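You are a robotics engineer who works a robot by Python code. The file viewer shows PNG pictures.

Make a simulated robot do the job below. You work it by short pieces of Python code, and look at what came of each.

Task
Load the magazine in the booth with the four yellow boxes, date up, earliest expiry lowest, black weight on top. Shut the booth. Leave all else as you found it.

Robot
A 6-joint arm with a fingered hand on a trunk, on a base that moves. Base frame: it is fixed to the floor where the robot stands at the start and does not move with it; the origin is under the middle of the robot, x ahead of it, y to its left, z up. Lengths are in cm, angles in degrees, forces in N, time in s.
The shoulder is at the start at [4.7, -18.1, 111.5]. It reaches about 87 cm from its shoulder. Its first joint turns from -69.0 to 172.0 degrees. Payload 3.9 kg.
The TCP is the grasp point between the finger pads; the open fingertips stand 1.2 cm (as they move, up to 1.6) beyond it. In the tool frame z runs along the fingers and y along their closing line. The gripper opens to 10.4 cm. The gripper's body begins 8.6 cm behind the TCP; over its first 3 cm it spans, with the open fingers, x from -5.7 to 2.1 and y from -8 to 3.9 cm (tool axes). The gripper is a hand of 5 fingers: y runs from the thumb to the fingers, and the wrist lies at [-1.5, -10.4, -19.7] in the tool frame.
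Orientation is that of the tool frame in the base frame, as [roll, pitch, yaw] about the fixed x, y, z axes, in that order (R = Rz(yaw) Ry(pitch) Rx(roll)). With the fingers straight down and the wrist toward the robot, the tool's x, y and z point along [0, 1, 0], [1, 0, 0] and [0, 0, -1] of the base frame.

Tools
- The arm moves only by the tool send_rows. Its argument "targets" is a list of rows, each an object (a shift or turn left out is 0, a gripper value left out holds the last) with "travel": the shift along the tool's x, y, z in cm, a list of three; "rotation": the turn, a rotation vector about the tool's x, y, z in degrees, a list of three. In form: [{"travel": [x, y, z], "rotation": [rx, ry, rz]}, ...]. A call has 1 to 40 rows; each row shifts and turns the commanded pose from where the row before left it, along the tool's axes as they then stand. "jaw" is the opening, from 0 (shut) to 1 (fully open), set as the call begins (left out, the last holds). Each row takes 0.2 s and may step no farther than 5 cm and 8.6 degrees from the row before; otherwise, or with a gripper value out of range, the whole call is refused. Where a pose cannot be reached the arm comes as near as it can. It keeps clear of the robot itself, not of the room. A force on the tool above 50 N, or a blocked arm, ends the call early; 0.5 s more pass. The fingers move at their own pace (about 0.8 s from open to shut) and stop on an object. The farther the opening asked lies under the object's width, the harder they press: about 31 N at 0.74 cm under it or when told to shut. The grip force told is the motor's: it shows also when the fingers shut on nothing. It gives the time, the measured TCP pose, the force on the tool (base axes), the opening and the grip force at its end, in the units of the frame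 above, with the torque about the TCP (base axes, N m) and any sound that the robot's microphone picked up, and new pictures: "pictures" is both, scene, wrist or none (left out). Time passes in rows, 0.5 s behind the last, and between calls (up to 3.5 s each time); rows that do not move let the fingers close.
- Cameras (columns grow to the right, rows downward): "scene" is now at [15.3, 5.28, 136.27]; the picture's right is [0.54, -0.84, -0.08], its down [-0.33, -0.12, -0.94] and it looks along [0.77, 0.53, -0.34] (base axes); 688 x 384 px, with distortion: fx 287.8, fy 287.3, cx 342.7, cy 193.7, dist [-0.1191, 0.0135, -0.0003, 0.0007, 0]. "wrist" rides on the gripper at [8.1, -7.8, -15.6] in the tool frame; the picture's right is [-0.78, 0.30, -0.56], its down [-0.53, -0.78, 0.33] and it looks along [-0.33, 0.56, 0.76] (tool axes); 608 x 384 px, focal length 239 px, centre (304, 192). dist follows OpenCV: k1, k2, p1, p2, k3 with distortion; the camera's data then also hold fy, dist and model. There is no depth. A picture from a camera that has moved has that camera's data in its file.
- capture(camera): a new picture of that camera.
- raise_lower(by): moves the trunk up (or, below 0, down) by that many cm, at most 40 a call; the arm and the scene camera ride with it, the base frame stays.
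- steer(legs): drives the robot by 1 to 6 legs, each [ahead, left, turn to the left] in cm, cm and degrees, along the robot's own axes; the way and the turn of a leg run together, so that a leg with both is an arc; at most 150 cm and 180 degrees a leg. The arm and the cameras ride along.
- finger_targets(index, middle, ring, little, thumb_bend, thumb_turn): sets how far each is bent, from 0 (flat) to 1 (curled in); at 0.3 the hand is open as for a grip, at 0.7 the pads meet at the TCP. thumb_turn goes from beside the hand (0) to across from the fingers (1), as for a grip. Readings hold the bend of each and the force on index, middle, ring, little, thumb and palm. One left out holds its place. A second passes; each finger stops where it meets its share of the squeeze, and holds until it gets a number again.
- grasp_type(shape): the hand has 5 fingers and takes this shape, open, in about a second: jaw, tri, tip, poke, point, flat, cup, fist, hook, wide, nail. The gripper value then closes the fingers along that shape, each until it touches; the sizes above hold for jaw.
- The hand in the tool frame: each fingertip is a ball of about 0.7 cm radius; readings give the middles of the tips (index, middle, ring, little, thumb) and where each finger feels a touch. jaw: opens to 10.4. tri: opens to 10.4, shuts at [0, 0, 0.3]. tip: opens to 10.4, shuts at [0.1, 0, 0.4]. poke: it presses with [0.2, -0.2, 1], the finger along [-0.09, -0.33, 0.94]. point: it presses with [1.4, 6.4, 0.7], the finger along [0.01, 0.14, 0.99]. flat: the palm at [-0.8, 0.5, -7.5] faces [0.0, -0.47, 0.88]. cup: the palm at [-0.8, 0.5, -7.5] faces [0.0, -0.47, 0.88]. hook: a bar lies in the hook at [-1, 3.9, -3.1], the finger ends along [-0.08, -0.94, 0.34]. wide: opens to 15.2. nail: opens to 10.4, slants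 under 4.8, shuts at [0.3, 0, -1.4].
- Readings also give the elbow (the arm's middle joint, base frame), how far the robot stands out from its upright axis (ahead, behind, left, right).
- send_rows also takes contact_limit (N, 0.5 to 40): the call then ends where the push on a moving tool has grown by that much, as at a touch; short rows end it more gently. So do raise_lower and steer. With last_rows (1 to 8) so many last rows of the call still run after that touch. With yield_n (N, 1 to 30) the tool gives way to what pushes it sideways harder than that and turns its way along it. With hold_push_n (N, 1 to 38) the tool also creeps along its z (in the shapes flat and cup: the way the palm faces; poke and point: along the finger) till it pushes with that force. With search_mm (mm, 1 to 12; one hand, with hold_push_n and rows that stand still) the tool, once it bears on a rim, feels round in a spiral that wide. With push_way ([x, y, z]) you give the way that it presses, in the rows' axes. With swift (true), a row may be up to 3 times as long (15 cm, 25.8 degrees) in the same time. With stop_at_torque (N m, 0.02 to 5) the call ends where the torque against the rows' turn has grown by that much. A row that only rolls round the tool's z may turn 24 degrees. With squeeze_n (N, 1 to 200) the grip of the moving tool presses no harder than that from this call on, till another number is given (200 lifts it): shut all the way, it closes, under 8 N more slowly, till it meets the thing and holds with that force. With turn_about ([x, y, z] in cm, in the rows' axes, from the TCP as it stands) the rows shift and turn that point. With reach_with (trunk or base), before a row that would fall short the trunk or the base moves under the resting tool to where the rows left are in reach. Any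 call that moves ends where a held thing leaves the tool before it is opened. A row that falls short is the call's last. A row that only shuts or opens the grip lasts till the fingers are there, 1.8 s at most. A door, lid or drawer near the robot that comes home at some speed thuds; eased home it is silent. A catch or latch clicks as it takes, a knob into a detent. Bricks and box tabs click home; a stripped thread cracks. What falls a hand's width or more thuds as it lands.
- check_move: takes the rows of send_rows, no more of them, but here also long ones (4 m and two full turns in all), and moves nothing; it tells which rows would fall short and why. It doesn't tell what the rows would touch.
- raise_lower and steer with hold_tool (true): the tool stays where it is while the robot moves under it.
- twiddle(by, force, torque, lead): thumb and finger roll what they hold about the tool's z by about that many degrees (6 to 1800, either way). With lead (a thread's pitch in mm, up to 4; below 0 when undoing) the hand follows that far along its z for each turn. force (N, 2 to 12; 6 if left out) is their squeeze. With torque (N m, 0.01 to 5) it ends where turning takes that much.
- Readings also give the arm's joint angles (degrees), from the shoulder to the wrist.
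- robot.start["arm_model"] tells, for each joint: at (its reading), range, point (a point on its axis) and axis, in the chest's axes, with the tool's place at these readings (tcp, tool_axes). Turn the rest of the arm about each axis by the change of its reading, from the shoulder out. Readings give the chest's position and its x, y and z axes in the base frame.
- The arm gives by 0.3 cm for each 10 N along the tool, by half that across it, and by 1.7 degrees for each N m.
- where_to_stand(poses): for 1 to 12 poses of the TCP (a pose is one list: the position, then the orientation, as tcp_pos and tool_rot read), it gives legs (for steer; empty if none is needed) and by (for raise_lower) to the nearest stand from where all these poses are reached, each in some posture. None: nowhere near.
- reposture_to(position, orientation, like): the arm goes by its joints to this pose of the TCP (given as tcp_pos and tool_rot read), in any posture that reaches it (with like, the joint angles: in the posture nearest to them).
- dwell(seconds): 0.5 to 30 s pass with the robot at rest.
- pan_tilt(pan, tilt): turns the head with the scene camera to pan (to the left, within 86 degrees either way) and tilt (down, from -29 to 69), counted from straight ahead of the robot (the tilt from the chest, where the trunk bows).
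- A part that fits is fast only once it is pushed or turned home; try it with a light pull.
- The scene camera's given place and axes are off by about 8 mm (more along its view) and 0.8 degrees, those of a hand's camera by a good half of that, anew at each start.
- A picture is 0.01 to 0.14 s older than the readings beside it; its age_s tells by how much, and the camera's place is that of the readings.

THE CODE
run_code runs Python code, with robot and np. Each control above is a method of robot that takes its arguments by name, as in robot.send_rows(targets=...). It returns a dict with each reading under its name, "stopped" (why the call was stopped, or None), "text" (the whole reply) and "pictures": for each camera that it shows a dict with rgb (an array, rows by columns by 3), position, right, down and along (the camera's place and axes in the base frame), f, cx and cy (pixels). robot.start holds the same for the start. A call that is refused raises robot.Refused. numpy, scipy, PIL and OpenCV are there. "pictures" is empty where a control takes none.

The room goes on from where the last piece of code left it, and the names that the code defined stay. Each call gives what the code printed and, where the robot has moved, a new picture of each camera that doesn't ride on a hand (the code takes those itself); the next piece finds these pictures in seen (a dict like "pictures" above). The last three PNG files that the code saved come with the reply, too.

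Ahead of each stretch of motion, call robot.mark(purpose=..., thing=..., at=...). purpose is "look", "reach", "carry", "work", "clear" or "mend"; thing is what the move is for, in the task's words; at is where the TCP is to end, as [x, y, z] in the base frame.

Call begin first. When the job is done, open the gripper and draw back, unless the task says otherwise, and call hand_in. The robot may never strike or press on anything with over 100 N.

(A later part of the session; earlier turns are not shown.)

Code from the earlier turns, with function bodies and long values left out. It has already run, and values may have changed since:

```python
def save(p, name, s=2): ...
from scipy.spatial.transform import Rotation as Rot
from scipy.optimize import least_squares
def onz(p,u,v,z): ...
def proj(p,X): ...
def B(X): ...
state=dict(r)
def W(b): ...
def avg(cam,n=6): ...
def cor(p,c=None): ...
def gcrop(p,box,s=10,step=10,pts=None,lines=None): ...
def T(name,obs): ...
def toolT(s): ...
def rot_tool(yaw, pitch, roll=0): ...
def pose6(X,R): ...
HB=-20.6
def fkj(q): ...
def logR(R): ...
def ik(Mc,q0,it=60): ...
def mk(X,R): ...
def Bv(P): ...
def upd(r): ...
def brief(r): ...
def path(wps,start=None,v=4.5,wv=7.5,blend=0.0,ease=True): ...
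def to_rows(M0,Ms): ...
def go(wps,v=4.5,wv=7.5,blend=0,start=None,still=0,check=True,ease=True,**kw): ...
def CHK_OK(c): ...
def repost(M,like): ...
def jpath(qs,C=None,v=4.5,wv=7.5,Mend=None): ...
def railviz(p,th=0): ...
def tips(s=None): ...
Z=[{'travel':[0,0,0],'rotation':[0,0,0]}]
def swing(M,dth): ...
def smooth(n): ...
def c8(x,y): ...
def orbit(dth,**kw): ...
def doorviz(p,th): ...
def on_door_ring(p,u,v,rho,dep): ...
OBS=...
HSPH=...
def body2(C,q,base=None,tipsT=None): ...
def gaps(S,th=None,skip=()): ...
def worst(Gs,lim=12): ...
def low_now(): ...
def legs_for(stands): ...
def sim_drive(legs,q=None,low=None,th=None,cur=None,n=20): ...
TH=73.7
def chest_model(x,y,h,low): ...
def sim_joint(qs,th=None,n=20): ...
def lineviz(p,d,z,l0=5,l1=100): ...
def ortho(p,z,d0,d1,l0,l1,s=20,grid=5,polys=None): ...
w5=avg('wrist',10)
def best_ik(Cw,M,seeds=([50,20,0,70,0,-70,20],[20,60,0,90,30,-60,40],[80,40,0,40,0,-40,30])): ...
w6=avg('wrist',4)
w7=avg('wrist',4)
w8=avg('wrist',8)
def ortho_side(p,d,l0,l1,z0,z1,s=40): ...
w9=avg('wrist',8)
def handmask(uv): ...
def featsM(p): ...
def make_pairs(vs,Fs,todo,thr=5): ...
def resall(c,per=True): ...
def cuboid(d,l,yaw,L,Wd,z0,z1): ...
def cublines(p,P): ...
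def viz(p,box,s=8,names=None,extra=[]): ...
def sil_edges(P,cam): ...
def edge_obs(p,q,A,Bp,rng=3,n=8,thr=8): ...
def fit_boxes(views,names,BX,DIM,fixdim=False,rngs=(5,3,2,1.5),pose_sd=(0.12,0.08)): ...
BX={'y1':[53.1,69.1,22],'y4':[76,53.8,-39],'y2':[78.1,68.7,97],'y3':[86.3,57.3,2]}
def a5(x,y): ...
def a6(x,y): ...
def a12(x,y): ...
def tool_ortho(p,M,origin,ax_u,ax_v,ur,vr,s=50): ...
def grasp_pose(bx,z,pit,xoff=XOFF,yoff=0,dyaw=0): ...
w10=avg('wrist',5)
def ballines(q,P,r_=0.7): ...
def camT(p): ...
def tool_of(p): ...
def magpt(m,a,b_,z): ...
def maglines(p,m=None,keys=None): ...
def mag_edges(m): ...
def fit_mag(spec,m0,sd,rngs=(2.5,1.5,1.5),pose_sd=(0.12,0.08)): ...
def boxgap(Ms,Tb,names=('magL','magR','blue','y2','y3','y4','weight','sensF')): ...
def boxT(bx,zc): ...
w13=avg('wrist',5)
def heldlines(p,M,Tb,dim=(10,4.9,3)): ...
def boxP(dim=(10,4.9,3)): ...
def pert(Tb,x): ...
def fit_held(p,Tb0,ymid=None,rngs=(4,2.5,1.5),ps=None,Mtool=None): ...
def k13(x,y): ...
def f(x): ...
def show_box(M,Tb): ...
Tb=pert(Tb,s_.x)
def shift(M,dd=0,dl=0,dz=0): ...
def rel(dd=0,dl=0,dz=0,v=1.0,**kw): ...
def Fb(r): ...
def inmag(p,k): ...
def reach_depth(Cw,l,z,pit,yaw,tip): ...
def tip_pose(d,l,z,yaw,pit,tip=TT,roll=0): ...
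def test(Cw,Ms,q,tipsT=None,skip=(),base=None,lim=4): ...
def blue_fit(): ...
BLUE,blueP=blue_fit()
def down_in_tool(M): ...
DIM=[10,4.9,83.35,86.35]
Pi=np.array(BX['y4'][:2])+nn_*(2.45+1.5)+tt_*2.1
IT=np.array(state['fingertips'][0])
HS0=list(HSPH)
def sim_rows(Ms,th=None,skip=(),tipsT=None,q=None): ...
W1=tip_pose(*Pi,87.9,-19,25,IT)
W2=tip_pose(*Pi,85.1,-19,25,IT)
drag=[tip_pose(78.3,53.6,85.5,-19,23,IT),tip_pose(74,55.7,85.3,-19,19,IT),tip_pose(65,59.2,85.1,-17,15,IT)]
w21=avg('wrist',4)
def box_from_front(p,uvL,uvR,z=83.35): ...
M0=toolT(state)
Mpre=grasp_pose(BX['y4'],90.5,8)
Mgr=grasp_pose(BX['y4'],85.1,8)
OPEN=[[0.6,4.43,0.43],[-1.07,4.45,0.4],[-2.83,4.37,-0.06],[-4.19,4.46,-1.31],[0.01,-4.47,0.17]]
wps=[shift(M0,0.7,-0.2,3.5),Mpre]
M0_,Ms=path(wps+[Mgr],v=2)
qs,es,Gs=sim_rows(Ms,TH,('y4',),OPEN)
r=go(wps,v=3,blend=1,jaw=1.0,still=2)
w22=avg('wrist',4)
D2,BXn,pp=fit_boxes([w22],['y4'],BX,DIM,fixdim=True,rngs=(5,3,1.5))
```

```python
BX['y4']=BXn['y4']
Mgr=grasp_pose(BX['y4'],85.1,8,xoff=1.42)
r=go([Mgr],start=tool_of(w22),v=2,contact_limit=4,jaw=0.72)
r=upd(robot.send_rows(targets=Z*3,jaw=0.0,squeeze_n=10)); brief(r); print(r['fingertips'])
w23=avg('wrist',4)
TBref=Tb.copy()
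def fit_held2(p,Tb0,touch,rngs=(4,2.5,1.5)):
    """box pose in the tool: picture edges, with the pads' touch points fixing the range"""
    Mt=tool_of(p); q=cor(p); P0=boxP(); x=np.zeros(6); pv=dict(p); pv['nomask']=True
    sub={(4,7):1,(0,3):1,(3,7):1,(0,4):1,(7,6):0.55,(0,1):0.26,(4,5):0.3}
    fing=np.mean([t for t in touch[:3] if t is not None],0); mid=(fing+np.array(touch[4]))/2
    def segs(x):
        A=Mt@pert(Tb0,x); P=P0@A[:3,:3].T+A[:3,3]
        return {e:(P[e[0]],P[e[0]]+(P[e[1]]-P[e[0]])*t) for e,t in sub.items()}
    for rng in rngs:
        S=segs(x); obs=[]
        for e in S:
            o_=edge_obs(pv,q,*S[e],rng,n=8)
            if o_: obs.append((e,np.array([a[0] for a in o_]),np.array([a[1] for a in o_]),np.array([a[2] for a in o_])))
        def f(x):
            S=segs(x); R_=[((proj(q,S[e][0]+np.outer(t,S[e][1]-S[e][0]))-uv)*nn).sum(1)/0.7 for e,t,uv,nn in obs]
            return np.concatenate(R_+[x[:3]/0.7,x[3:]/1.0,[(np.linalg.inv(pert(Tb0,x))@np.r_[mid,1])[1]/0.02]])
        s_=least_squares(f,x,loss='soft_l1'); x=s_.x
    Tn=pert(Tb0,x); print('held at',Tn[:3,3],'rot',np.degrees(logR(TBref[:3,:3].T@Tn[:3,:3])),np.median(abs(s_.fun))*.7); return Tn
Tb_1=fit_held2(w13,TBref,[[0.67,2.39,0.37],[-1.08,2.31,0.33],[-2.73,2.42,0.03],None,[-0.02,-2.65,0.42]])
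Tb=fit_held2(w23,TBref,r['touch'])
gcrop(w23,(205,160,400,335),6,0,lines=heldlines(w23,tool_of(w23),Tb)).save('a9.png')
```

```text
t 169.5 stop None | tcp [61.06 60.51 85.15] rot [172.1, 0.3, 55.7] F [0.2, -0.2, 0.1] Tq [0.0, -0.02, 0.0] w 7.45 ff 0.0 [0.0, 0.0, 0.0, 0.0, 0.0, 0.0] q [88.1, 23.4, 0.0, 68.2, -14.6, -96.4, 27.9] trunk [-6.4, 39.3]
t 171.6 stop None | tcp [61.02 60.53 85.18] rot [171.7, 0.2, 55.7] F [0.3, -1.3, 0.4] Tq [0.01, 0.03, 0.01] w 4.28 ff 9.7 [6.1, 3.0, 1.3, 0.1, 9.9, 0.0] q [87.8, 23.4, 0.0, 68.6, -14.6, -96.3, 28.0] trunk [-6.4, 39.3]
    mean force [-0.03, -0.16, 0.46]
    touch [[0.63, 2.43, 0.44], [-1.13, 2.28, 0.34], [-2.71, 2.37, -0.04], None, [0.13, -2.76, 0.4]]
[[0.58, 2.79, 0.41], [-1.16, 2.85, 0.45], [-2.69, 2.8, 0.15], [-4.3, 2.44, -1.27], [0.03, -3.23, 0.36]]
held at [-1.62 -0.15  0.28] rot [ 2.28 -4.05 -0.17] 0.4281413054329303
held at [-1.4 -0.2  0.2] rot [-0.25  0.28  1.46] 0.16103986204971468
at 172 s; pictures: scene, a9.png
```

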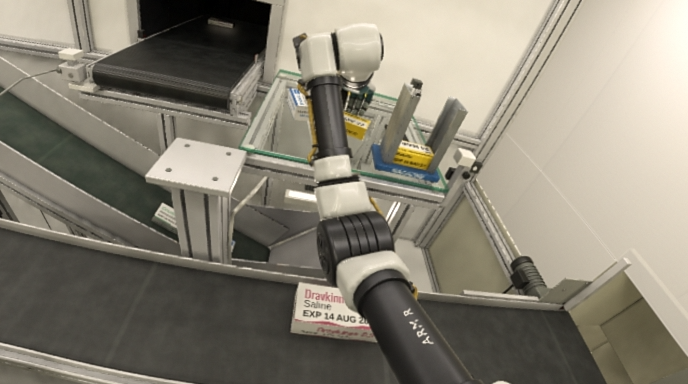

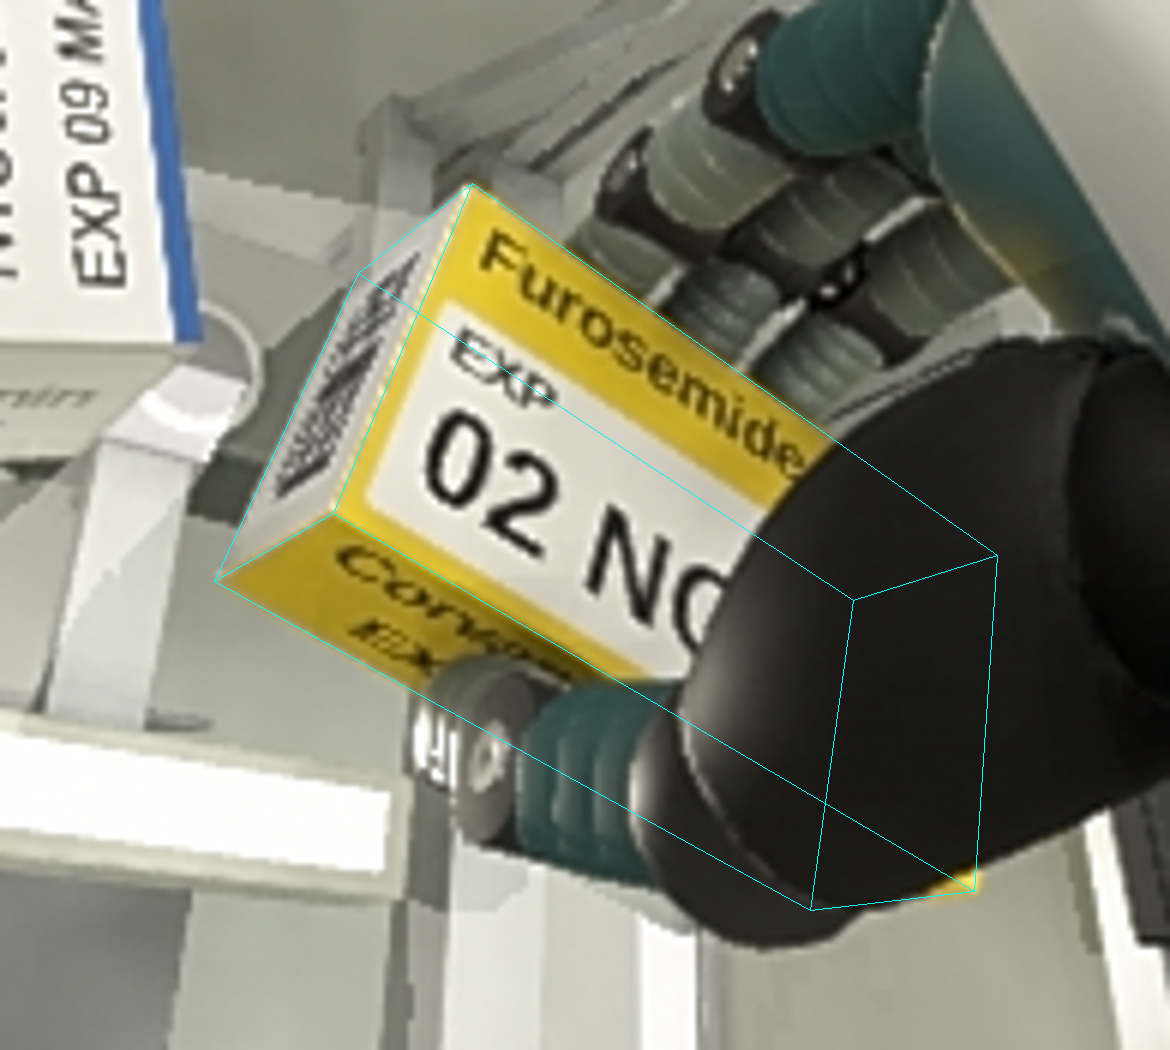

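```python
OBS.pop('y4')
SLOT=[49.72,46.57,0.3]
def over_slot(Tb,zc): return boxT(SLOT,zc)@np.linalg.inv(Tb)
robot.mark(purpose="carry", thing="yellow box 02 NOV 27", at=[float(v) for v in over_slot(Tb,89.1)[:3,3]])
x=state['robot x, y, heading']; M=toolT(state); q=np.array(state['joint angles'])
for low in (12,8,4,2):
    q,e=ik(np.linalg.inv(chest_model(*x,low))@shift(M,0,0,16-low),q); print(low,q.round(),round(e,2))
r=upd(robot.raise_lower(by=14)); brief(r)
Mh=over_slot(Tb,102.0); print(B(Mh[:3,3]))
wps=[mk(W([56,57.5,103.3]),rot_tool(HB-8,8)),mk(W([50.2,50,103.4]),Mh[:3,:3]),Mh]
M0,Ms=path(wps,v=4,blend=3); qs,es,Gs=sim_rows(Ms,TH); bg=boxgap(Ms,Tb); print(qs[-1],es.max(),worst(Gs,4),bg)
if es.max()<0.1 and bg['magL'][0]>0.6:
    r=go(wps,v=4,blend=3,still=2)
    w24=avg('wrist',4); Mt=tool_of(w24); Tb=fit_held2(w24,Tb,r['touch']); show_box(Mt,Tb); print(B(Mt[:3,3]))
    gcrop(w24,(170,160,420,384),5,0,lines=maglines(w24)+heldlines(w24,Mt,Tb)).save('a9.png')
```

```text
12 [ 86.  23.   0.  62. -15. -92.  29.] 0.01
8 [ 84.  22.   0.  57. -17. -88.  30.] 0.01
4 [ 83.  20.   0.  50. -18. -84.  32.] 0.01
2 [ 83.  20.   0.  45. -19. -81.  32.] 0.0
t 173.9 stop None | tcp [61.13 60.78 98.9 ] rot [172.1, 0.0, 55.9] F [0.1, -0.1, 0.0] Tq [0.02, 0.0, 0.0] w 4.39 ff 9.9 [5.4, 2.8, 2.0, 0.0, 10.2, 0.0] q [81.3, 19.5, 0.0, 47.5, -18.8, -82.2, 32.1] trunk [-20.4, 25.3]
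    touch [[0.61, 2.3, 0.32], [-0.99, 2.27, 0.32], [-2.7, 2.26, -0.12], None, [0.04, -2.74, 0.43]]
[ 49.85  47.98 102.21]
[  53.03   51.26    0.    100.11   26.55 -104.58   30.05] 0.009389494608350174 {'magL': (2.0, 'tip', 4), 'magR': (3.3, 'tip', 5)} {'magL': (0.6, 1), 'magR': (0.8, 5), 'blue': (11.9, 0), 'y2': (15.1, 0), 'y3': (23.8, 0), 'weight': (12.2, 0), 'sensF': (11.4, 5)}
at 174 s; pictures: scene
```

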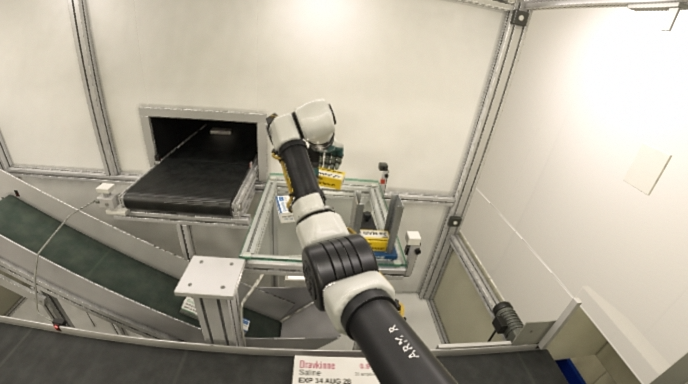

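```python
wps=[mk(W([59,60,103.5]),rot_tool(HB-11,8)),mk(W([50.2,50,103.5]),Mh[:3,:3]),Mh]
M0,Ms=path(wps,v=4,blend=2); qs,es,Gs=sim_rows(Ms,TH); bg=boxgap(Ms[:-1],Tb); print(qs[-1],es.max(),worst(Gs,4),bg)
if es.max()<0.1 and bg['magL'][0]>1:
    r=go(wps,v=4,blend=2,still=2)
    w24=avg('wrist',4); Mt=tool_of(w24); Tb=fit_held2(w24,Tb,r['touch']); show_box(Mt,Tb); print(B(Mt[:3,3]))
    gcrop(w24,(170,160,420,384),5,0,lines=maglines(w24)+heldlines(w24,Mt,Tb)).save('a9.png')
```

```text
[  53.02   51.26    0.    100.11   26.55 -104.58   30.05] 0.008038388215792806 {'magL': (2.0, 'tip', 5), 'magR': (3.3, 'tip', 6)} {'magL': (1.6, 5), 'magR': (1.7, 5), 'blue': (12.2, 0), 'y2': (15.0, 0), 'y3': (23.5, 0), 'weight': (12.9, 0), 'sensF': (12.8, 5)}
t 175.9 stop None | tcp [ 49.7   47.86 102.32] rot [172.6, 0.8, 71.1] F [0.1, 0.4, -1.6] Tq [-0.01, -0.03, 0.01] w 4.33 ff 10.1 [5.2, 2.8, 2.0, 0.1, 10.0, 0.1] q [53.2, 50.9, 0.0, 101.3, 25.9, -105.5, 30.4] trunk [-20.4, 25.3]
    mean force [-0.13, 0.18, -0.99]
    touch [[0.61, 2.28, 0.31], [-0.95, 2.34, 0.25], [-2.71, 2.38, -0.09], None, [0.01, -2.69, 0.44]]
held at [-1.41 -0.17  0.17] rot [3.93 0.82 0.3 ] 0.2236104872135207
box at [ 49.47  46.4  102.15] rot about (long,short,down) [ 3.85  0.66 -1.12]
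[ 49.57  47.82 102.33]
at 176 s; pictures: scene, a9.png
```

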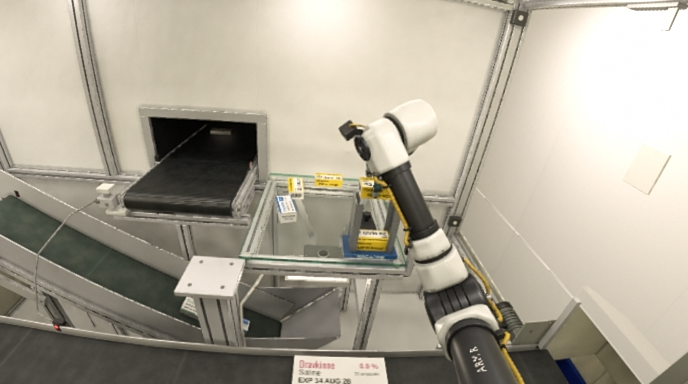

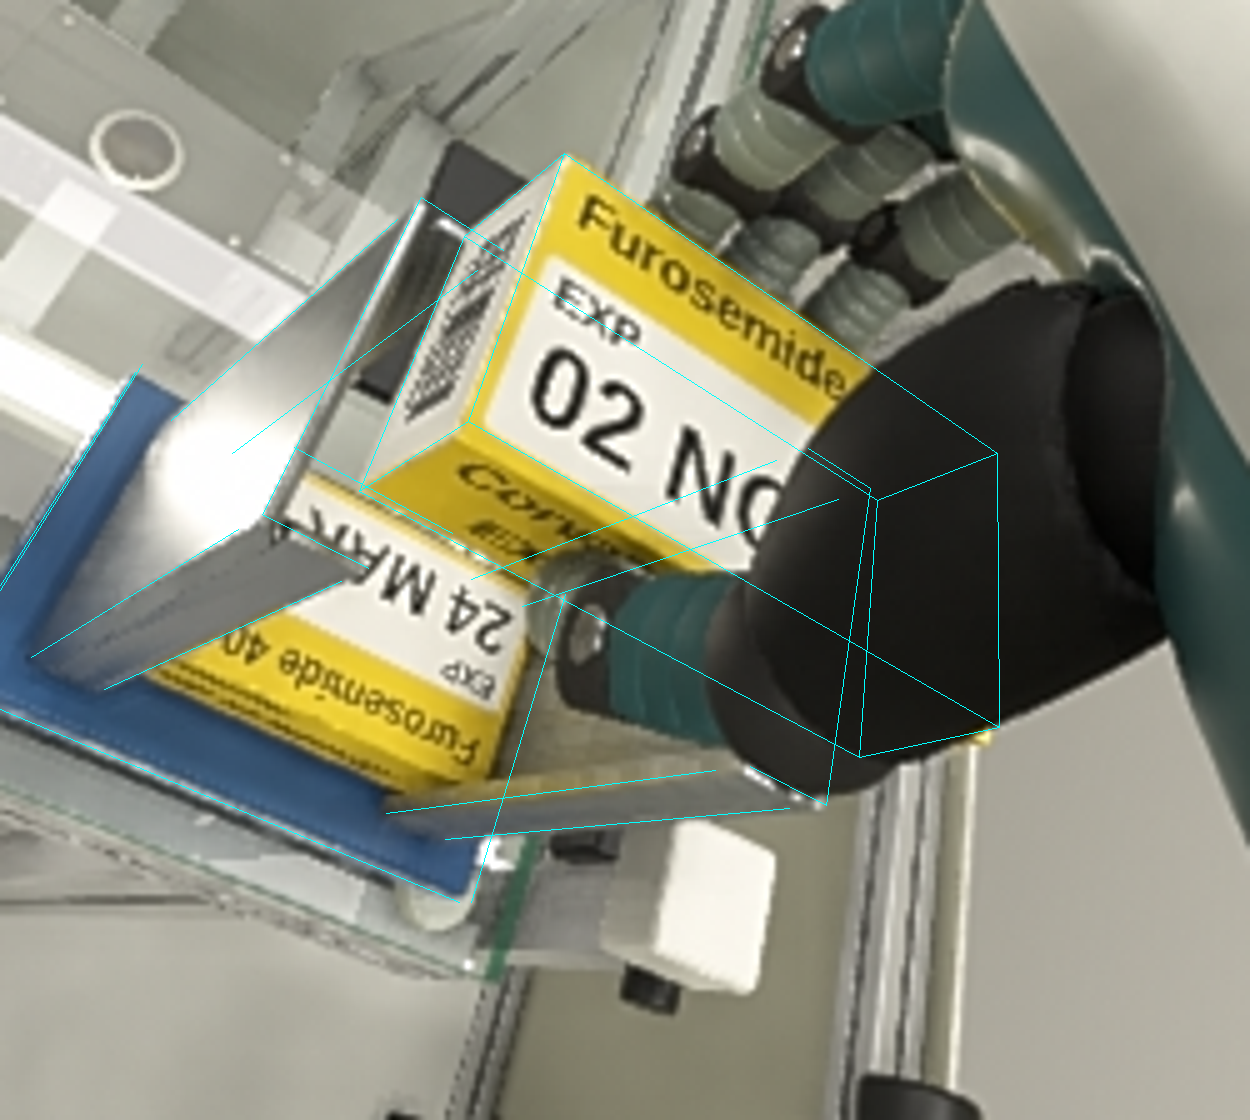

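```python
Tu=Tb@mk([0,0,0],Rot.from_rotvec(np.radians([-1.3,-0.3,0])).as_matrix())
Ma=over_slot(Tu,101.3); Mb=over_slot(Tu,88.6); print(B(Ma[:3,3]),pose6(Ma[:3,3],Ma[:3,:3])[3:])
Ms0=Mt.copy(); Ms0[:3,3]=(Mt[:3,3]+toolT(state)[:3,3])/2
r=go([Ma,Mb],start=Ms0,v=0.5,wv=1.5,ease=False,contact_limit=3); print(Fb(r))
w25=avg('wrist',3); Mt=tool_of(w25); show_box(Mt,Tb)
gcrop(w25,(150,100,500,384),3,0,lines=maglines(w25)+heldlines(w25,Mt,Tb)).save('a9.png')
```

```text
[ 49.84  47.99 101.47] [170.0647462127993, 1.0503439041548852, 70.16186729095952]
t 177.7 stop stopped in row 6: the force on the tool changed by as much as was asked; the commanded pose now lies on the row's line, as far along as the tool got | tcp [ 50.04  48.06 100.46] rot [170.2, 1.4, 70.6] F [-1.1, 0.0, 0.8] Tq [0.03, -0.02, 0.02] w 4.33 ff 10.0 [5.1, 2.1, 1.4, 0.1, 9.9, 0.1] q [47.3, 52.5, 0.0, 103.7, 25.3, -100.8, 33.9] trunk [-20.6, 25.2]
    touch [[0.61, 2.29, 0.28], [-1.16, 2.24, 0.27], [-2.74, 2.31, 0.01], None, [0.02, -2.7, 0.49]]
[-1.03 -0.39  0.8 ]
box at [ 49.68  46.55 100.29] rot about (long,short,down) [ 1.48  0.05 -0.67]
at 178 s; pictures: scene, a9.png
```

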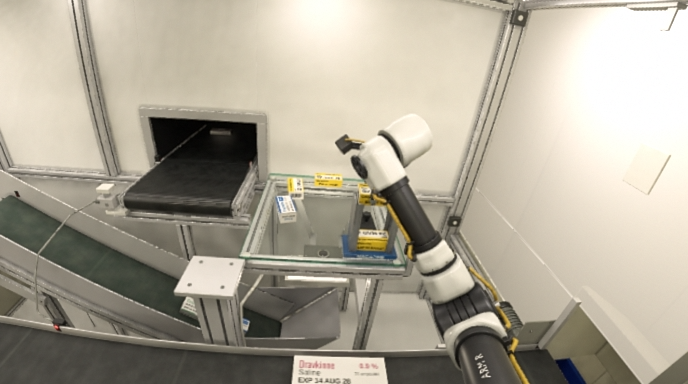

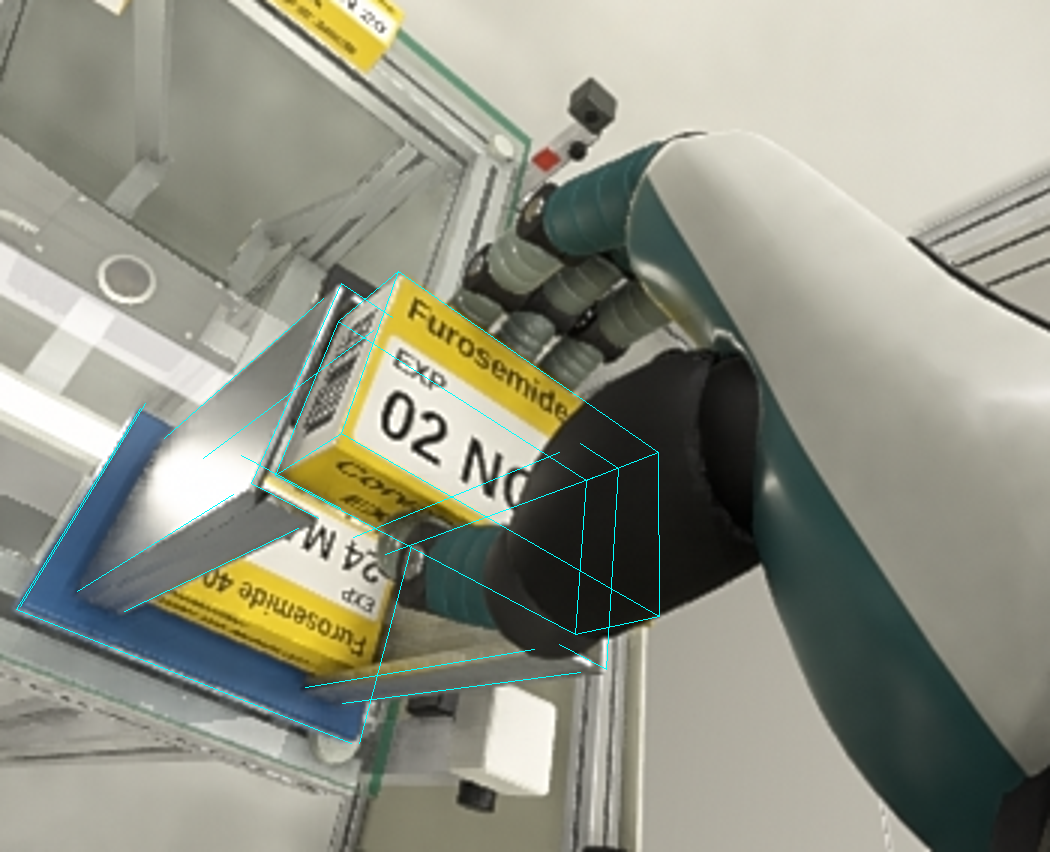

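```python
M0=toolT(state)
r=go([shift(M0,-0.25,0,-0.25),shift(M0,-0.27,0,-11.8)],start=M0,v=0.5,ease=False,contact_limit=3); print(Fb(r))
w25=avg('wrist',3); Mt=tool_of(w25); show_box(Mt,Tb)
gcrop(w25,(150,100,500,384),3,0,lines=maglines(w25)+heldlines(w25,Mt,Tb)).save('a9.png')
```

```text
t 182.8 stop stopped in row 23: the force on the tool changed by as much as was asked; the commanded pose now lies on the row's line, as far along as the tool got | tcp [49.71 47.89 89.7 ] rot [170.2, 1.4, 70.7] F [2.1, -0.4, 0.1] Tq [-0.04, 0.04, 0.1] w 4.27 ff 9.8 [5.2, 3.4, 2.2, 0.0, 9.1, 0.0] q [25.2, 58.2, 0.0, 106.8, 26.6, -83.9, 46.7] trunk [-20.6, 25.2]
    touch [[0.41, 2.51, 0.29], [-1.15, 2.22, 0.42], [-2.74, 2.43, -0.12], None, [-0.1, -2.59, 0.35]]
[2.11 0.36 0.1 ]
box at [49.49 46.48 89.56] rot about (long,short,down) [ 1.54  0.07 -0.82]
at 183 s; pictures: scene, a9.png
```

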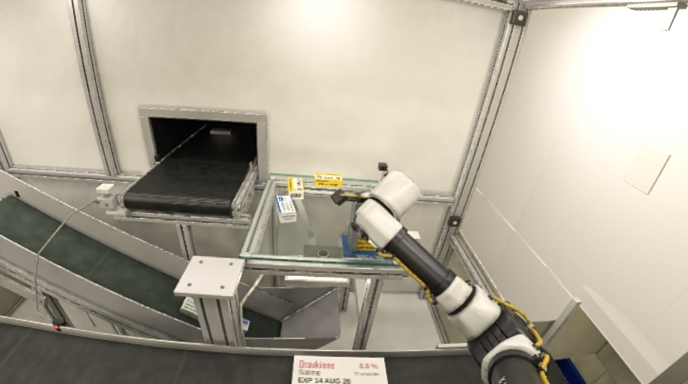

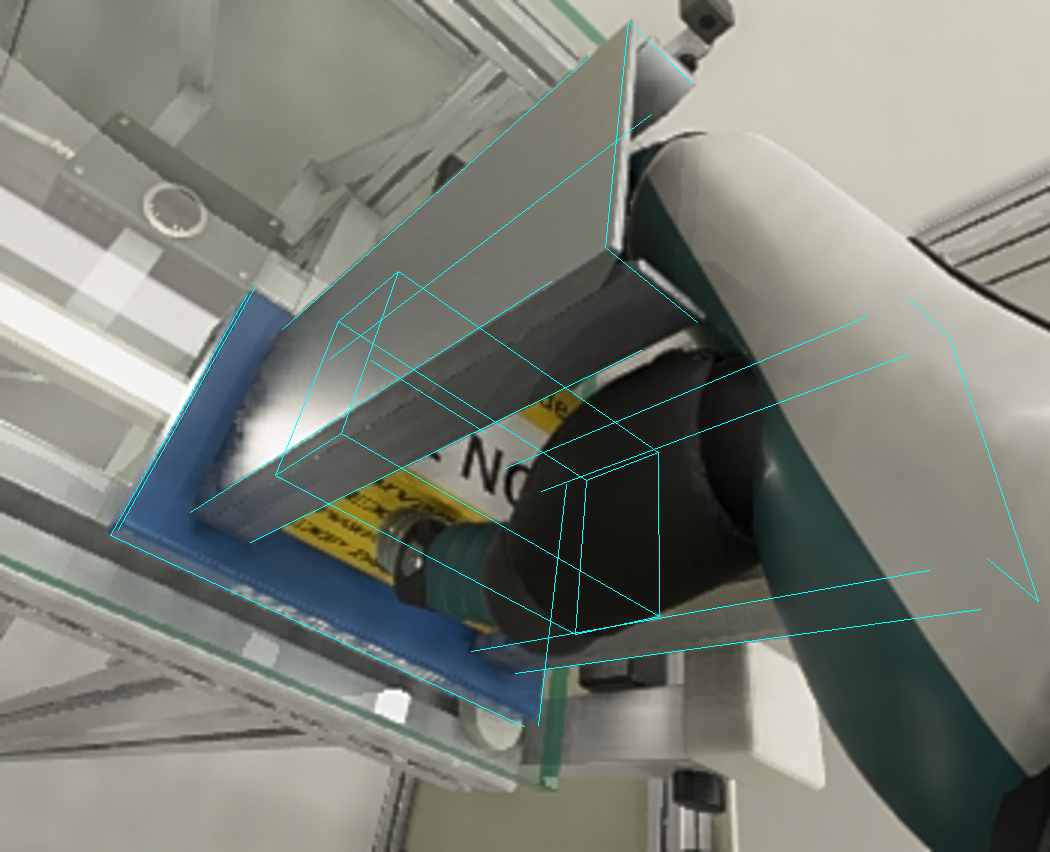

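```python
robot.mark(purpose="clear", thing="yellow box 02 NOV 27", at=[float(v) for v in W([49.8,48,102.3])])
r=upd(robot.send_rows(targets=Z*3,jaw=0.6,squeeze_n=200)); brief(r)
M0=toolT(state)
r=go([shift(M0,0.1,0.08,1),shift(M0,0.1,0.1,12.6)],start=M0,v=0.5,ease=False,contact_limit=6); print(Fb(r))
w26=avg('wrist',4); p22=avg('scene',3)
gcrop(w26,(100,40,400,384),3,0,lines=inmag(w26,1)).save('a6.png')
gcrop(p22,(270,160,430,280),8,0,lines=inmag(p22,1)).save('a7.png')
```

```text
t 184.4 stop None | tcp [49.68 47.88 89.7 ] rot [170.2, 1.4, 70.6] F [0.2, -0.5, 0.9] Tq [-0.03, 0.02, 0.03] w 6.31 ff 0.1 [0.0, 0.0, 0.0, 0.0, 0.0, 0.0] q [25.2, 58.1, 0.0, 106.9, 26.4, -83.9, 46.8] trunk [-20.6, 25.2]
    mean force [0.36, -0.24, 0.22]
t 190.2 stop None | tcp [ 49.61  48.06 102.32] rot [170.2, 1.4, 70.6] F [-1.2, -0.2, 0.1] Tq [-0.03, 0.0, 0.0] w 6.31 ff 0.1 [0.1, 0.0, 0.0, 0.0, 0.0, 0.0] q [51.3, 51.2, 0.0, 103.3, 24.4, -104.1, 31.7] trunk [-20.6, 25.2]
[-1.05 -0.61  0.1 ]
at 190 s; pictures: scene, a6.png, a7.png
```

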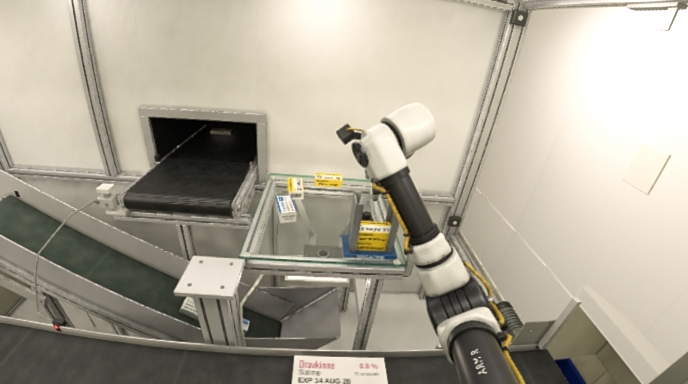

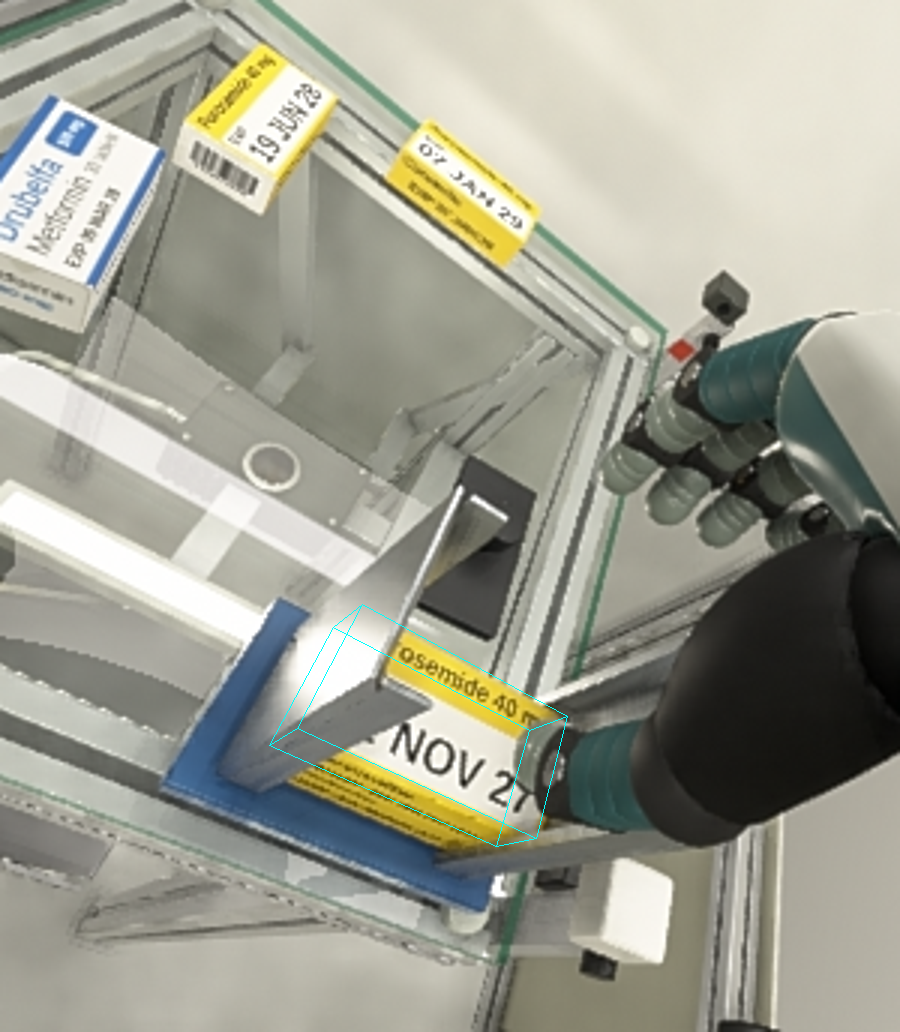

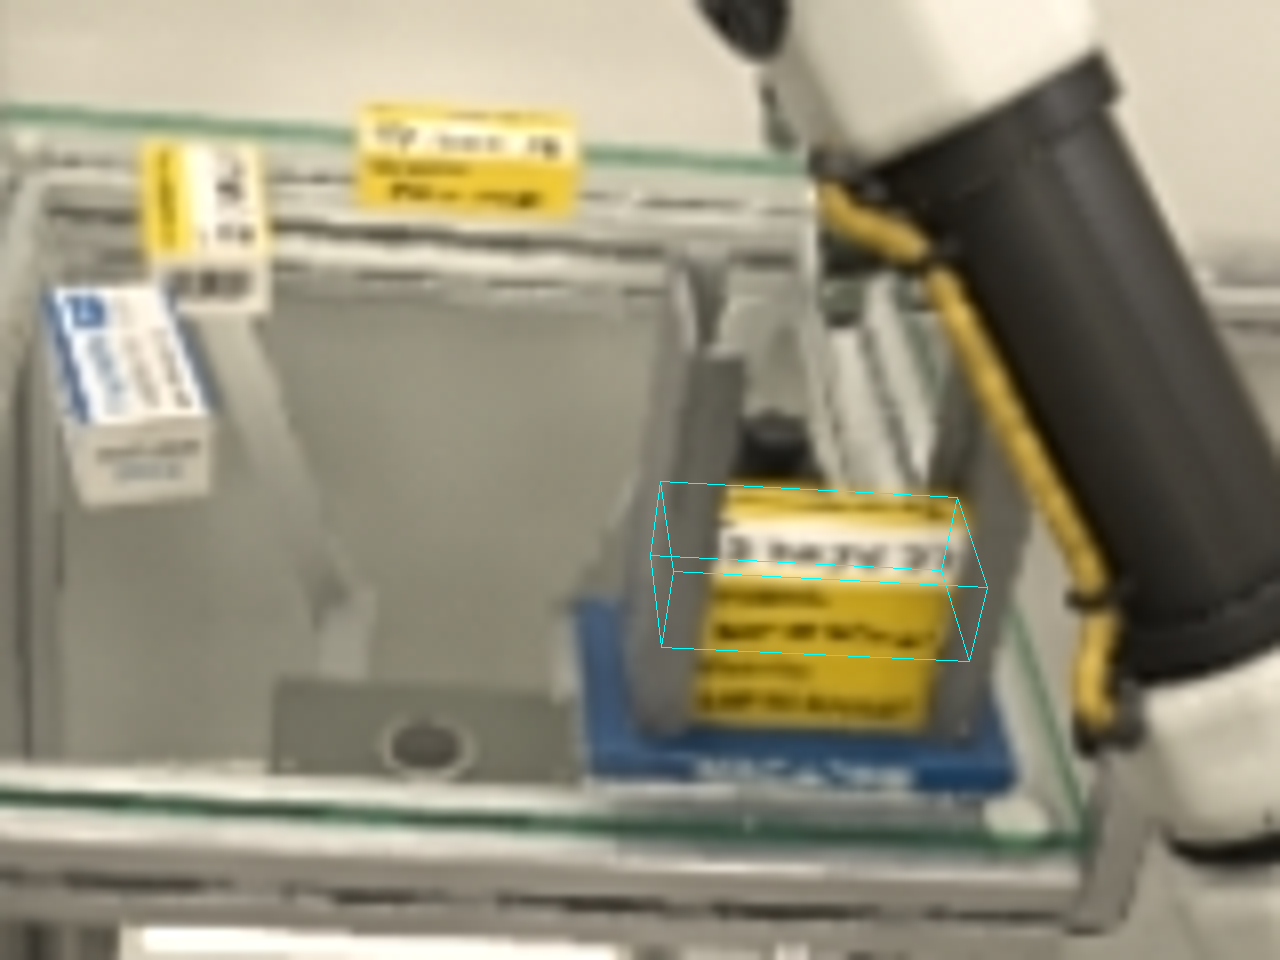

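```python
for nm,uv,z in [('belt2 near right top',(251,203),88),('belt2 near right top',(251,203),86)]: print(nm,B(onz(cor(p22),*uv,z)))
T('belt2 corner',[(w8,2,130),(w6,0,0)]) if False else None
T('belt2 knob',[(w8,39,143),(w7,186,84),(w5,85,68),(w10,258,118)])
T('belt2 red',[(w8,160,48),(w7,241,53),(w5,152,30),(w9,77,15)])
def pushsim(b0,traj,c=4.0,mu=0.9,offs=(0,1.65,3.4),rad=0.65,step=0.02):
    """traj: list of (d,l,yaw) of the ring tip; offs: other tips to its left"""
    x=np.array([b0[0],b0[1],np.radians(b0[2])],float); pts=[]; 
    for a,b_ in zip(traj,traj[1:]):
        n=int(max(np.hypot(b_[0]-a[0],b_[1]-a[1]),abs(b_[2]-a[2])*0.06)/step)+1
        pts+= [np.array(a)+(np.array(b_)-a)*t for t in np.linspace(0,1,n,endpoint=False)]
    anch=[None]*len(offs); hist=[]
    for P in pts:
        ps=np.radians(P[2]); tipsp=[P[:2]+o*np.array([-np.sin(ps),np.cos(ps)]) for o in offs]
        for it in range(2):
            R=np.array([[np.cos(x[2]),-np.sin(x[2])],[np.sin(x[2]),np.cos(x[2])]]); wv=np.zeros(3)
            for k,tp in enumerate(tipsp):
                u=R.T@(tp-x[:2]); cp=np.clip(u,[-2.45,-5],[2.45,5]); dv=u-cp; dist=np.linalg.norm(dv)
                if dist>=rad or dist<1e-6: anch[k]=None; continue
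                n=dv/dist; fn=rad-dist; t=np.array([-n[1],n[0]])
                if anch[k] is None: anch[k]=u.copy()
                ft=(u-anch[k])@t; 
                if abs(ft)>mu*fn: ft=np.sign(ft)*mu*fn; anch[k]=u-ft*t
                f=-fn*n+ft*t; wv+=np.r_[R@f,cp[0]*f[1]-cp[1]*f[0]]
            x+=0.25*wv/np.array([1,1,c*c])
        hist.append(x.copy())
    H=np.array(hist); H[:,2]=np.degrees(H[:,2]); return H
def corners2(x):
    t=np.radians(x[2]); a=np.array([np.cos(t),np.sin(t)]); b_=np.array([-np.sin(t),np.cos(t)])
    return np.array([x[:2]+a*sa*2.45+b_*sb*5 for sa in(-1,0,1) for sb in np.linspace(-1,1,7)])
def gap2(H,bx,hl,hw):
    t=np.radians(bx[2]); R=np.array([[np.cos(t),-np.sin(t)],[np.sin(t),np.cos(t)]]); g=99
    for x in H[::10]:
        u=(corners2(x)-np.array(bx[:2]))@R; g=min(g,np.linalg.norm(u-np.clip(u,[-hw,-hl],[hw,hl]),axis=1).min())
    return round(g,1)
trajs={'A':[(79.8,73,15),(79,66,10),(75,61,0),(70,58.5,-10),(64,57.5,-12)],
       'B':[(80.3,73,15),(79.5,67,15),(76,61.5,10),(71,58,0),(64,57,-8)],
       'C':[(79.3,73,15),(79,66,15),(76,60,10),(71,57,0),(64,56.5,-8)]}
for nm,tr in trajs.items():
    for c_,mu in ((3.1,0.6),(3.1,1.2),(5.5,0.6),(5.5,1.2)):
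        H=pushsim(BX['y2'],tr,c_,mu); print(nm,c_,mu,H[-1],'blue',gap2(H,BLUE[:3],2.45,4.85),'y3',gap2(H,BX['y3'],5,2.45))
```

```text
belt2 near right top [61.03 79.79 88.  ]
belt2 near right top [64.19 80.63 86.  ]
belt2 knob [180.37  30.35  78.25] booth [73.35 87.25 78.25] [-1.1 -1.2  0.6 -0.3 -0.1  0.9 -0.1  0.3]
belt2 red [203.57  23.41  83.42] booth [97.51 88.92 83.42] [ 0.  -0.9 -0.3  0.1  0.2 -0.6  0.6  2.2]
A 3.1 0.6 [ 61.51  60.61 -13.31] blue 0.7 y3 1.9
A 3.1 1.2 [ 61.48  60.48 -13.05] blue 0.8 y3 1.9
A 5.5 0.6 [67.5  54.06 84.62] blue 2.7 y3 1.2
A 5.5 1.2 [64.   54.39 83.12] blue 2.7 y3 1.2
B 3.1 0.6 [61.32 60.   -8.56] blue 1.4 y3 2.0
B 3.1 1.2 [ 61.37  60.58 -14.53] blue 0.7 y3 2.1
B 5.5 0.6 [62.18 54.52 57.66] blue 2.5 y3 1.5
B 5.5 1.2 [59.93 56.19 53.5 ] blue 2.5 y3 1.5
C 3.1 0.6 [61.22 58.82 -8.13] blue 2.6 y3 1.6
C 3.1 1.2 [61.21 58.79 -8.11] blue 2.6 y3 1.6
C 5.5 0.6 [68.57 52.89 83.77] blue 2.8 y3 0.8
C 5.5 1.2 [66.32 53.18 84.77] blue 2.8 y3 0.8
at 190 s; pictures: none, as the robot has not moved
```

```python
OBS['belt2']=([66,84,70],[100,118,84.5])
def ring_of(d,l,yw): return (d+3.4*np.sin(np.radians(yw)),l-3.4*np.cos(np.radians(yw)),yw)
tr=[ring_of(80.2,52.8,-19),ring_of(78.3,53.6,-19),ring_of(74,55.7,-19),ring_of(65,59.2,-17)]
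for c_ in (3.1,4.2,5.5):
    print(c_,[pushsim([75.62,54.12,-42.5],tr,c_,mu,rad=1.6)[-1].round(1) for mu in (0.5,1.2)])
def arc(d0,l0,R_,ang,yaw0,yaw1,end=None):
    tr=[(d0,l0+1.2,yaw0)]+[(d0-R_*(1-np.cos(t)),l0-R_*np.sin(t),yaw0+(yaw1-yaw0)*t/np.radians(ang)) for t in np.radians(np.linspace(0,ang,7))]
    return tr+([end] if end else [])
for d0 in (78.5,79.5,80.5,81.5):
  for R_,end in ((14,(63.5,58,-5)),(17,(63,56,-5))):
    tr=arc(d0,72.2,R_,75,15,0,end); out=[]
    for c_,mu in ((3.1,1),(4.2,1),(5.5,1)):
        H=pushsim(BX['y2'],tr,c_,mu); out.append((H[-1].round().tolist(),gap2(H,BLUE[:3],2.45,4.85),gap2(H,BX['y3'],5,2.45)))
    print(d0,R_,[(a,float(b_),float(c)) for a,b_,c in out])
```

```text
3.1 [array([ 60.6,  58.7, -17. ]), array([ 60.5,  58.4, -16.8])]
4.2 [array([ 60.6,  58.5, -16.9]), array([ 60.5,  58.4, -16.8])]
5.5 [array([ 60.6,  58.4, -16.9]), array([ 60.5,  58.4, -16.9])]
78.5 14 [([74.0, 58.0, 118.0], 2.8, 1.0), ([74.0, 58.0, 114.0], 2.8, 0.9), ([73.0, 57.0, 110.0], 2.8, 0.8)]
78.5 17 [([73.0, 55.0, 119.0], 2.8, 1.0), ([73.0, 55.0, 116.0], 2.8, 0.8), ([72.0, 55.0, 112.0], 2.8, 0.7)]
79.5 14 [([61.0, 60.0, -5.0], 1.0, 1.8), ([62.0, 55.0, 75.0], 2.6, 1.5), ([68.0, 55.0, 92.0], 2.7, 1.2)]
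79.5 17 [([60.0, 58.0, -5.0], 2.3, 1.8), ([59.0, 57.0, 26.0], 2.6, 1.4), ([65.0, 53.0, 81.0], 2.7, 1.1)]
80.5 14 [([61.0, 63.0, -36.0], 0.0, 2.2), ([61.0, 61.0, -6.0], 0.0, 1.9), ([59.0, 58.0, 48.0], 2.5, 1.6)]
80.5 17 [([64.0, 63.0, -76.0], 1.1, 2.2), ([60.0, 59.0, -6.0], 2.2, 1.9), ([59.0, 58.0, 16.0], 2.6, 1.5)]
81.5 14 [([65.0, 65.0, -74.0], 0.0, 2.3), ([62.0, 64.0, -31.0], 0.0, 2.2), ([61.0, 62.0, -2.0], 0.0, 1.8)]
81.5 17 [([69.0, 64.0, -74.0], 0.8, 2.3), ([62.0, 62.0, -51.0], 0.6, 2.2), ([60.0, 61.0, -8.0], 1.2, 1.8)]
at 190 s; pictures: none, as the robot has not moved
```

```python
for d0,de,le in ((77,74.5,62.5),(77,73.5,62),(76.3,74,63),(77.6,74,61.5)):
    tr=[(d0,73.2,10),(d0,71.5,10),(de,le,3)]; out=[]
    for c_,mu in ((3.1,.6),(3.1,1.2),(5.5,.6),(5.5,1.2)):
        H=pushsim(BX['y2'],tr,c_,mu); out.append((H[-1].round().tolist(),float(gap2(H,BLUE[:3],2.45,4.85)),float(gap2(H,BX['y3'],5,2.45))))
    print(d0,de,le,out)
```

```text
77 74.5 62.5 [([79.0, 63.0, 148.0], 2.9, 1.8), ([78.0, 63.0, 153.0], 2.9, 2.1), ([77.0, 60.0, 122.0], 2.8, 0.5), ([77.0, 60.0, 124.0], 2.8, 0.5)]
77 73.5 62 [([78.0, 64.0, 148.0], 2.9, 2.3), ([78.0, 63.0, 152.0], 2.9, 2.7), ([77.0, 61.0, 126.0], 2.7, 0.7), ([76.0, 60.0, 128.0], 2.7, 1.0)]
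76.3 74 63 [([79.0, 65.0, 150.0], 2.9, 2.6), ([78.0, 64.0, 154.0], 2.9, 2.8), ([77.0, 62.0, 128.0], 2.8, 0.5), ([77.0, 61.0, 130.0], 2.8, 0.8)]
77.6 74 61.5 [([78.0, 62.0, 145.0], 2.8, 1.3), ([77.0, 61.0, 151.0], 2.8, 1.8), ([76.0, 59.0, 119.0], 2.7, 0.9), ([75.0, 59.0, 121.0], 2.7, 1.0)]
at 190 s; pictures: none, as the robot has not moved
```

```python
for d0,de,le in ((78.5,73.5,58),(78.5,72,58),(78.8,72.5,57),(78.2,71,59)):
    tr=[(d0,73.4,12),(d0,71.8,12),(de,le,0)]; out=[]
    for c_,mu in ((3.1,.6),(3.1,1.2),(5.5,.6),(5.5,1.2)):
        H=pushsim(BX['y2'],tr,c_,mu); out.append((H[-1].round().tolist(),float(gap2(H,BX['y3'],5,2.45))))
    print(d0,de,le,out)
RT=np.array([-2.7,6.0,0.0])
x=state['robot x, y, heading']
RAKE=[[0.6,5.9,0.3],[-1.1,5.9,0.4],[-2.7,6,0],[-4.3,8,-3.5],[4.2,3,-7]]
HSPH[:]=[h for h in HS0 if h[0] not in ((0.3,-3.5,-7),(0.1,-4.8,-3.5))]+[((3,-3,-9),1.8)]
for low in (16,19):
    Cw=chest_model(*x,low)
    for yw,pit in ((12,24),(18,26)):
        Ms=[tip_pose(78.5,73.6,z,yw,pit,RT) for z in (88,85.2)]+[tip_pose(72.5,58,85.2,0,20,RT)]
        qs,es,wv_=test(Cw,Ms,[100,20,0,30,-10,-50,10],RAKE,('y2',)); print(low,yw,pit,qs[:,3],es,wv_)
```

```text
78.5 73.5 58 [([75.0, 55.0, 123.0], 1.2), ([74.0, 55.0, 126.0], 1.2), ([73.0, 55.0, 105.0], 1.3), ([73.0, 55.0, 105.0], 1.3)]
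78.5 72 58 [([76.0, 59.0, 142.0], 1.3), ([75.0, 57.0, 147.0], 1.4), ([74.0, 56.0, 118.0], 1.5), ([72.0, 55.0, 115.0], 1.6)]
78.8 72.5 57 [([72.0, 54.0, 107.0], 1.6), ([72.0, 54.0, 107.0], 1.6), ([72.0, 54.0, 101.0], 1.6), ([72.0, 54.0, 101.0], 1.6)]
78.2 71 59 [([77.0, 62.0, 142.0], 1.7), ([76.0, 61.0, 147.0], 2.2), ([76.0, 59.0, 128.0], 1.4), ([73.0, 57.0, 127.0], 1.9)]
16 12 24 [2.   3.85 2.  ] [ 0.75  0.43 58.16] {'table': (0.7, 'tip', 1), 'blue': (1.3, 'hand', 1)}
16 18 26 [16.56 21.16 65.75] [0.02 0.   0.01] {'table': (0.6, 'tip', 1), 'blue': (1.0, 'hand', 1), 'magL': (2.1, 'wrist', 2)}
19 12 24 [8.13 2.   2.  ] [ 0.09 66.37 52.79] {'table': (3.4, 'tip', 0), 'top': (2.9, 'tip', 1)}
19 18 26 [27.56 31.6  67.76] [0.02 0.   0.  ] {'table': (0.6, 'tip', 1), 'blue': (1.0, 'hand', 1), 'belt box': (3.8, 'upper', 2), 'magL': (2.1, 'wrist', 2)}
at 190 s; pictures: none, as the robot has not moved
```

```python
robot.mark(purpose="reach", thing="yellow box 19 JUN 28", at=[float(v) for v in tip_pose(78.5,73.6,85.2,18,26,RT)[:3,3]])
Mmid=tip_pose(68,69,109.5,14,26,RT)
wps=[mk(W([52,53,104.5]),rot_tool(HB+3,13)),Mmid]
M0,Ms=path(wps,blend=3); qs,es,Gs=sim_rows(Ms,TH); print(qs[-1],es.max(),worst(Gs,5))
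r=go(wps,blend=3)
r=upd(robot.finger_targets(index=0.3,middle=0.3,ring=0.3,little=0.05,thumb_bend=0.6,thumb_turn=0.0))
r=upd(robot.raise_lower(by=-16)); brief(r); print(r['fingertips'],r['bend'])
w27=avg('wrist',4)
gcrop(w27,(0,0,608,384),2,0,lines=sum([cublines(w27,cuboid(*BX[k],*DIM)) for k in('y2','y3')],[])).save('a9.png')
```

```text
[ 80.97  16.14   0.    57.35  -6.92 -67.57  11.61] 0.013765978201409075 {'magL': (1.6, 'tip', 0)}
t 192.0 stop None | tcp [ 62.08  70.39 107.12] rot [154.0, 0.1, 83.3] F [-0.6, -0.4, 0.7] Tq [0.01, -0.03, 0.01] w 6.31 ff 0.0 [0.0, 0.0, 0.1, 0.0, 0.0, 0.0] q [80.8, 16.1, 0.0, 58.8, -7.0, -68.7, 11.5] trunk [-20.6, 25.2]
t 195.7 stop None | tcp [62.03 70.35 91.32] rot [153.7, -0.2, 83.3] F [0.5, 0.0, -0.7] Tq [-0.05, 0.04, 0.0] w 11.08 ff 0.0 [0.0, 0.1, 0.0, 0.1, 0.0, 0.0] q [91.0, 20.1, 0.0, 78.7, -2.4, -83.5, 10.5] trunk [-4.6, 41.2]
[[0.58, 5.95, 0.32], [-1.15, 5.89, 0.31], [-2.73, 5.97, 0.0], [-5.21, 7.33, -3.41], [9.57, 0.52, -6.79]] [0.31, 0.3, 0.3, 0.02, 0.41, 0.11]
at 196 s; pictures: scene, a9.png
```

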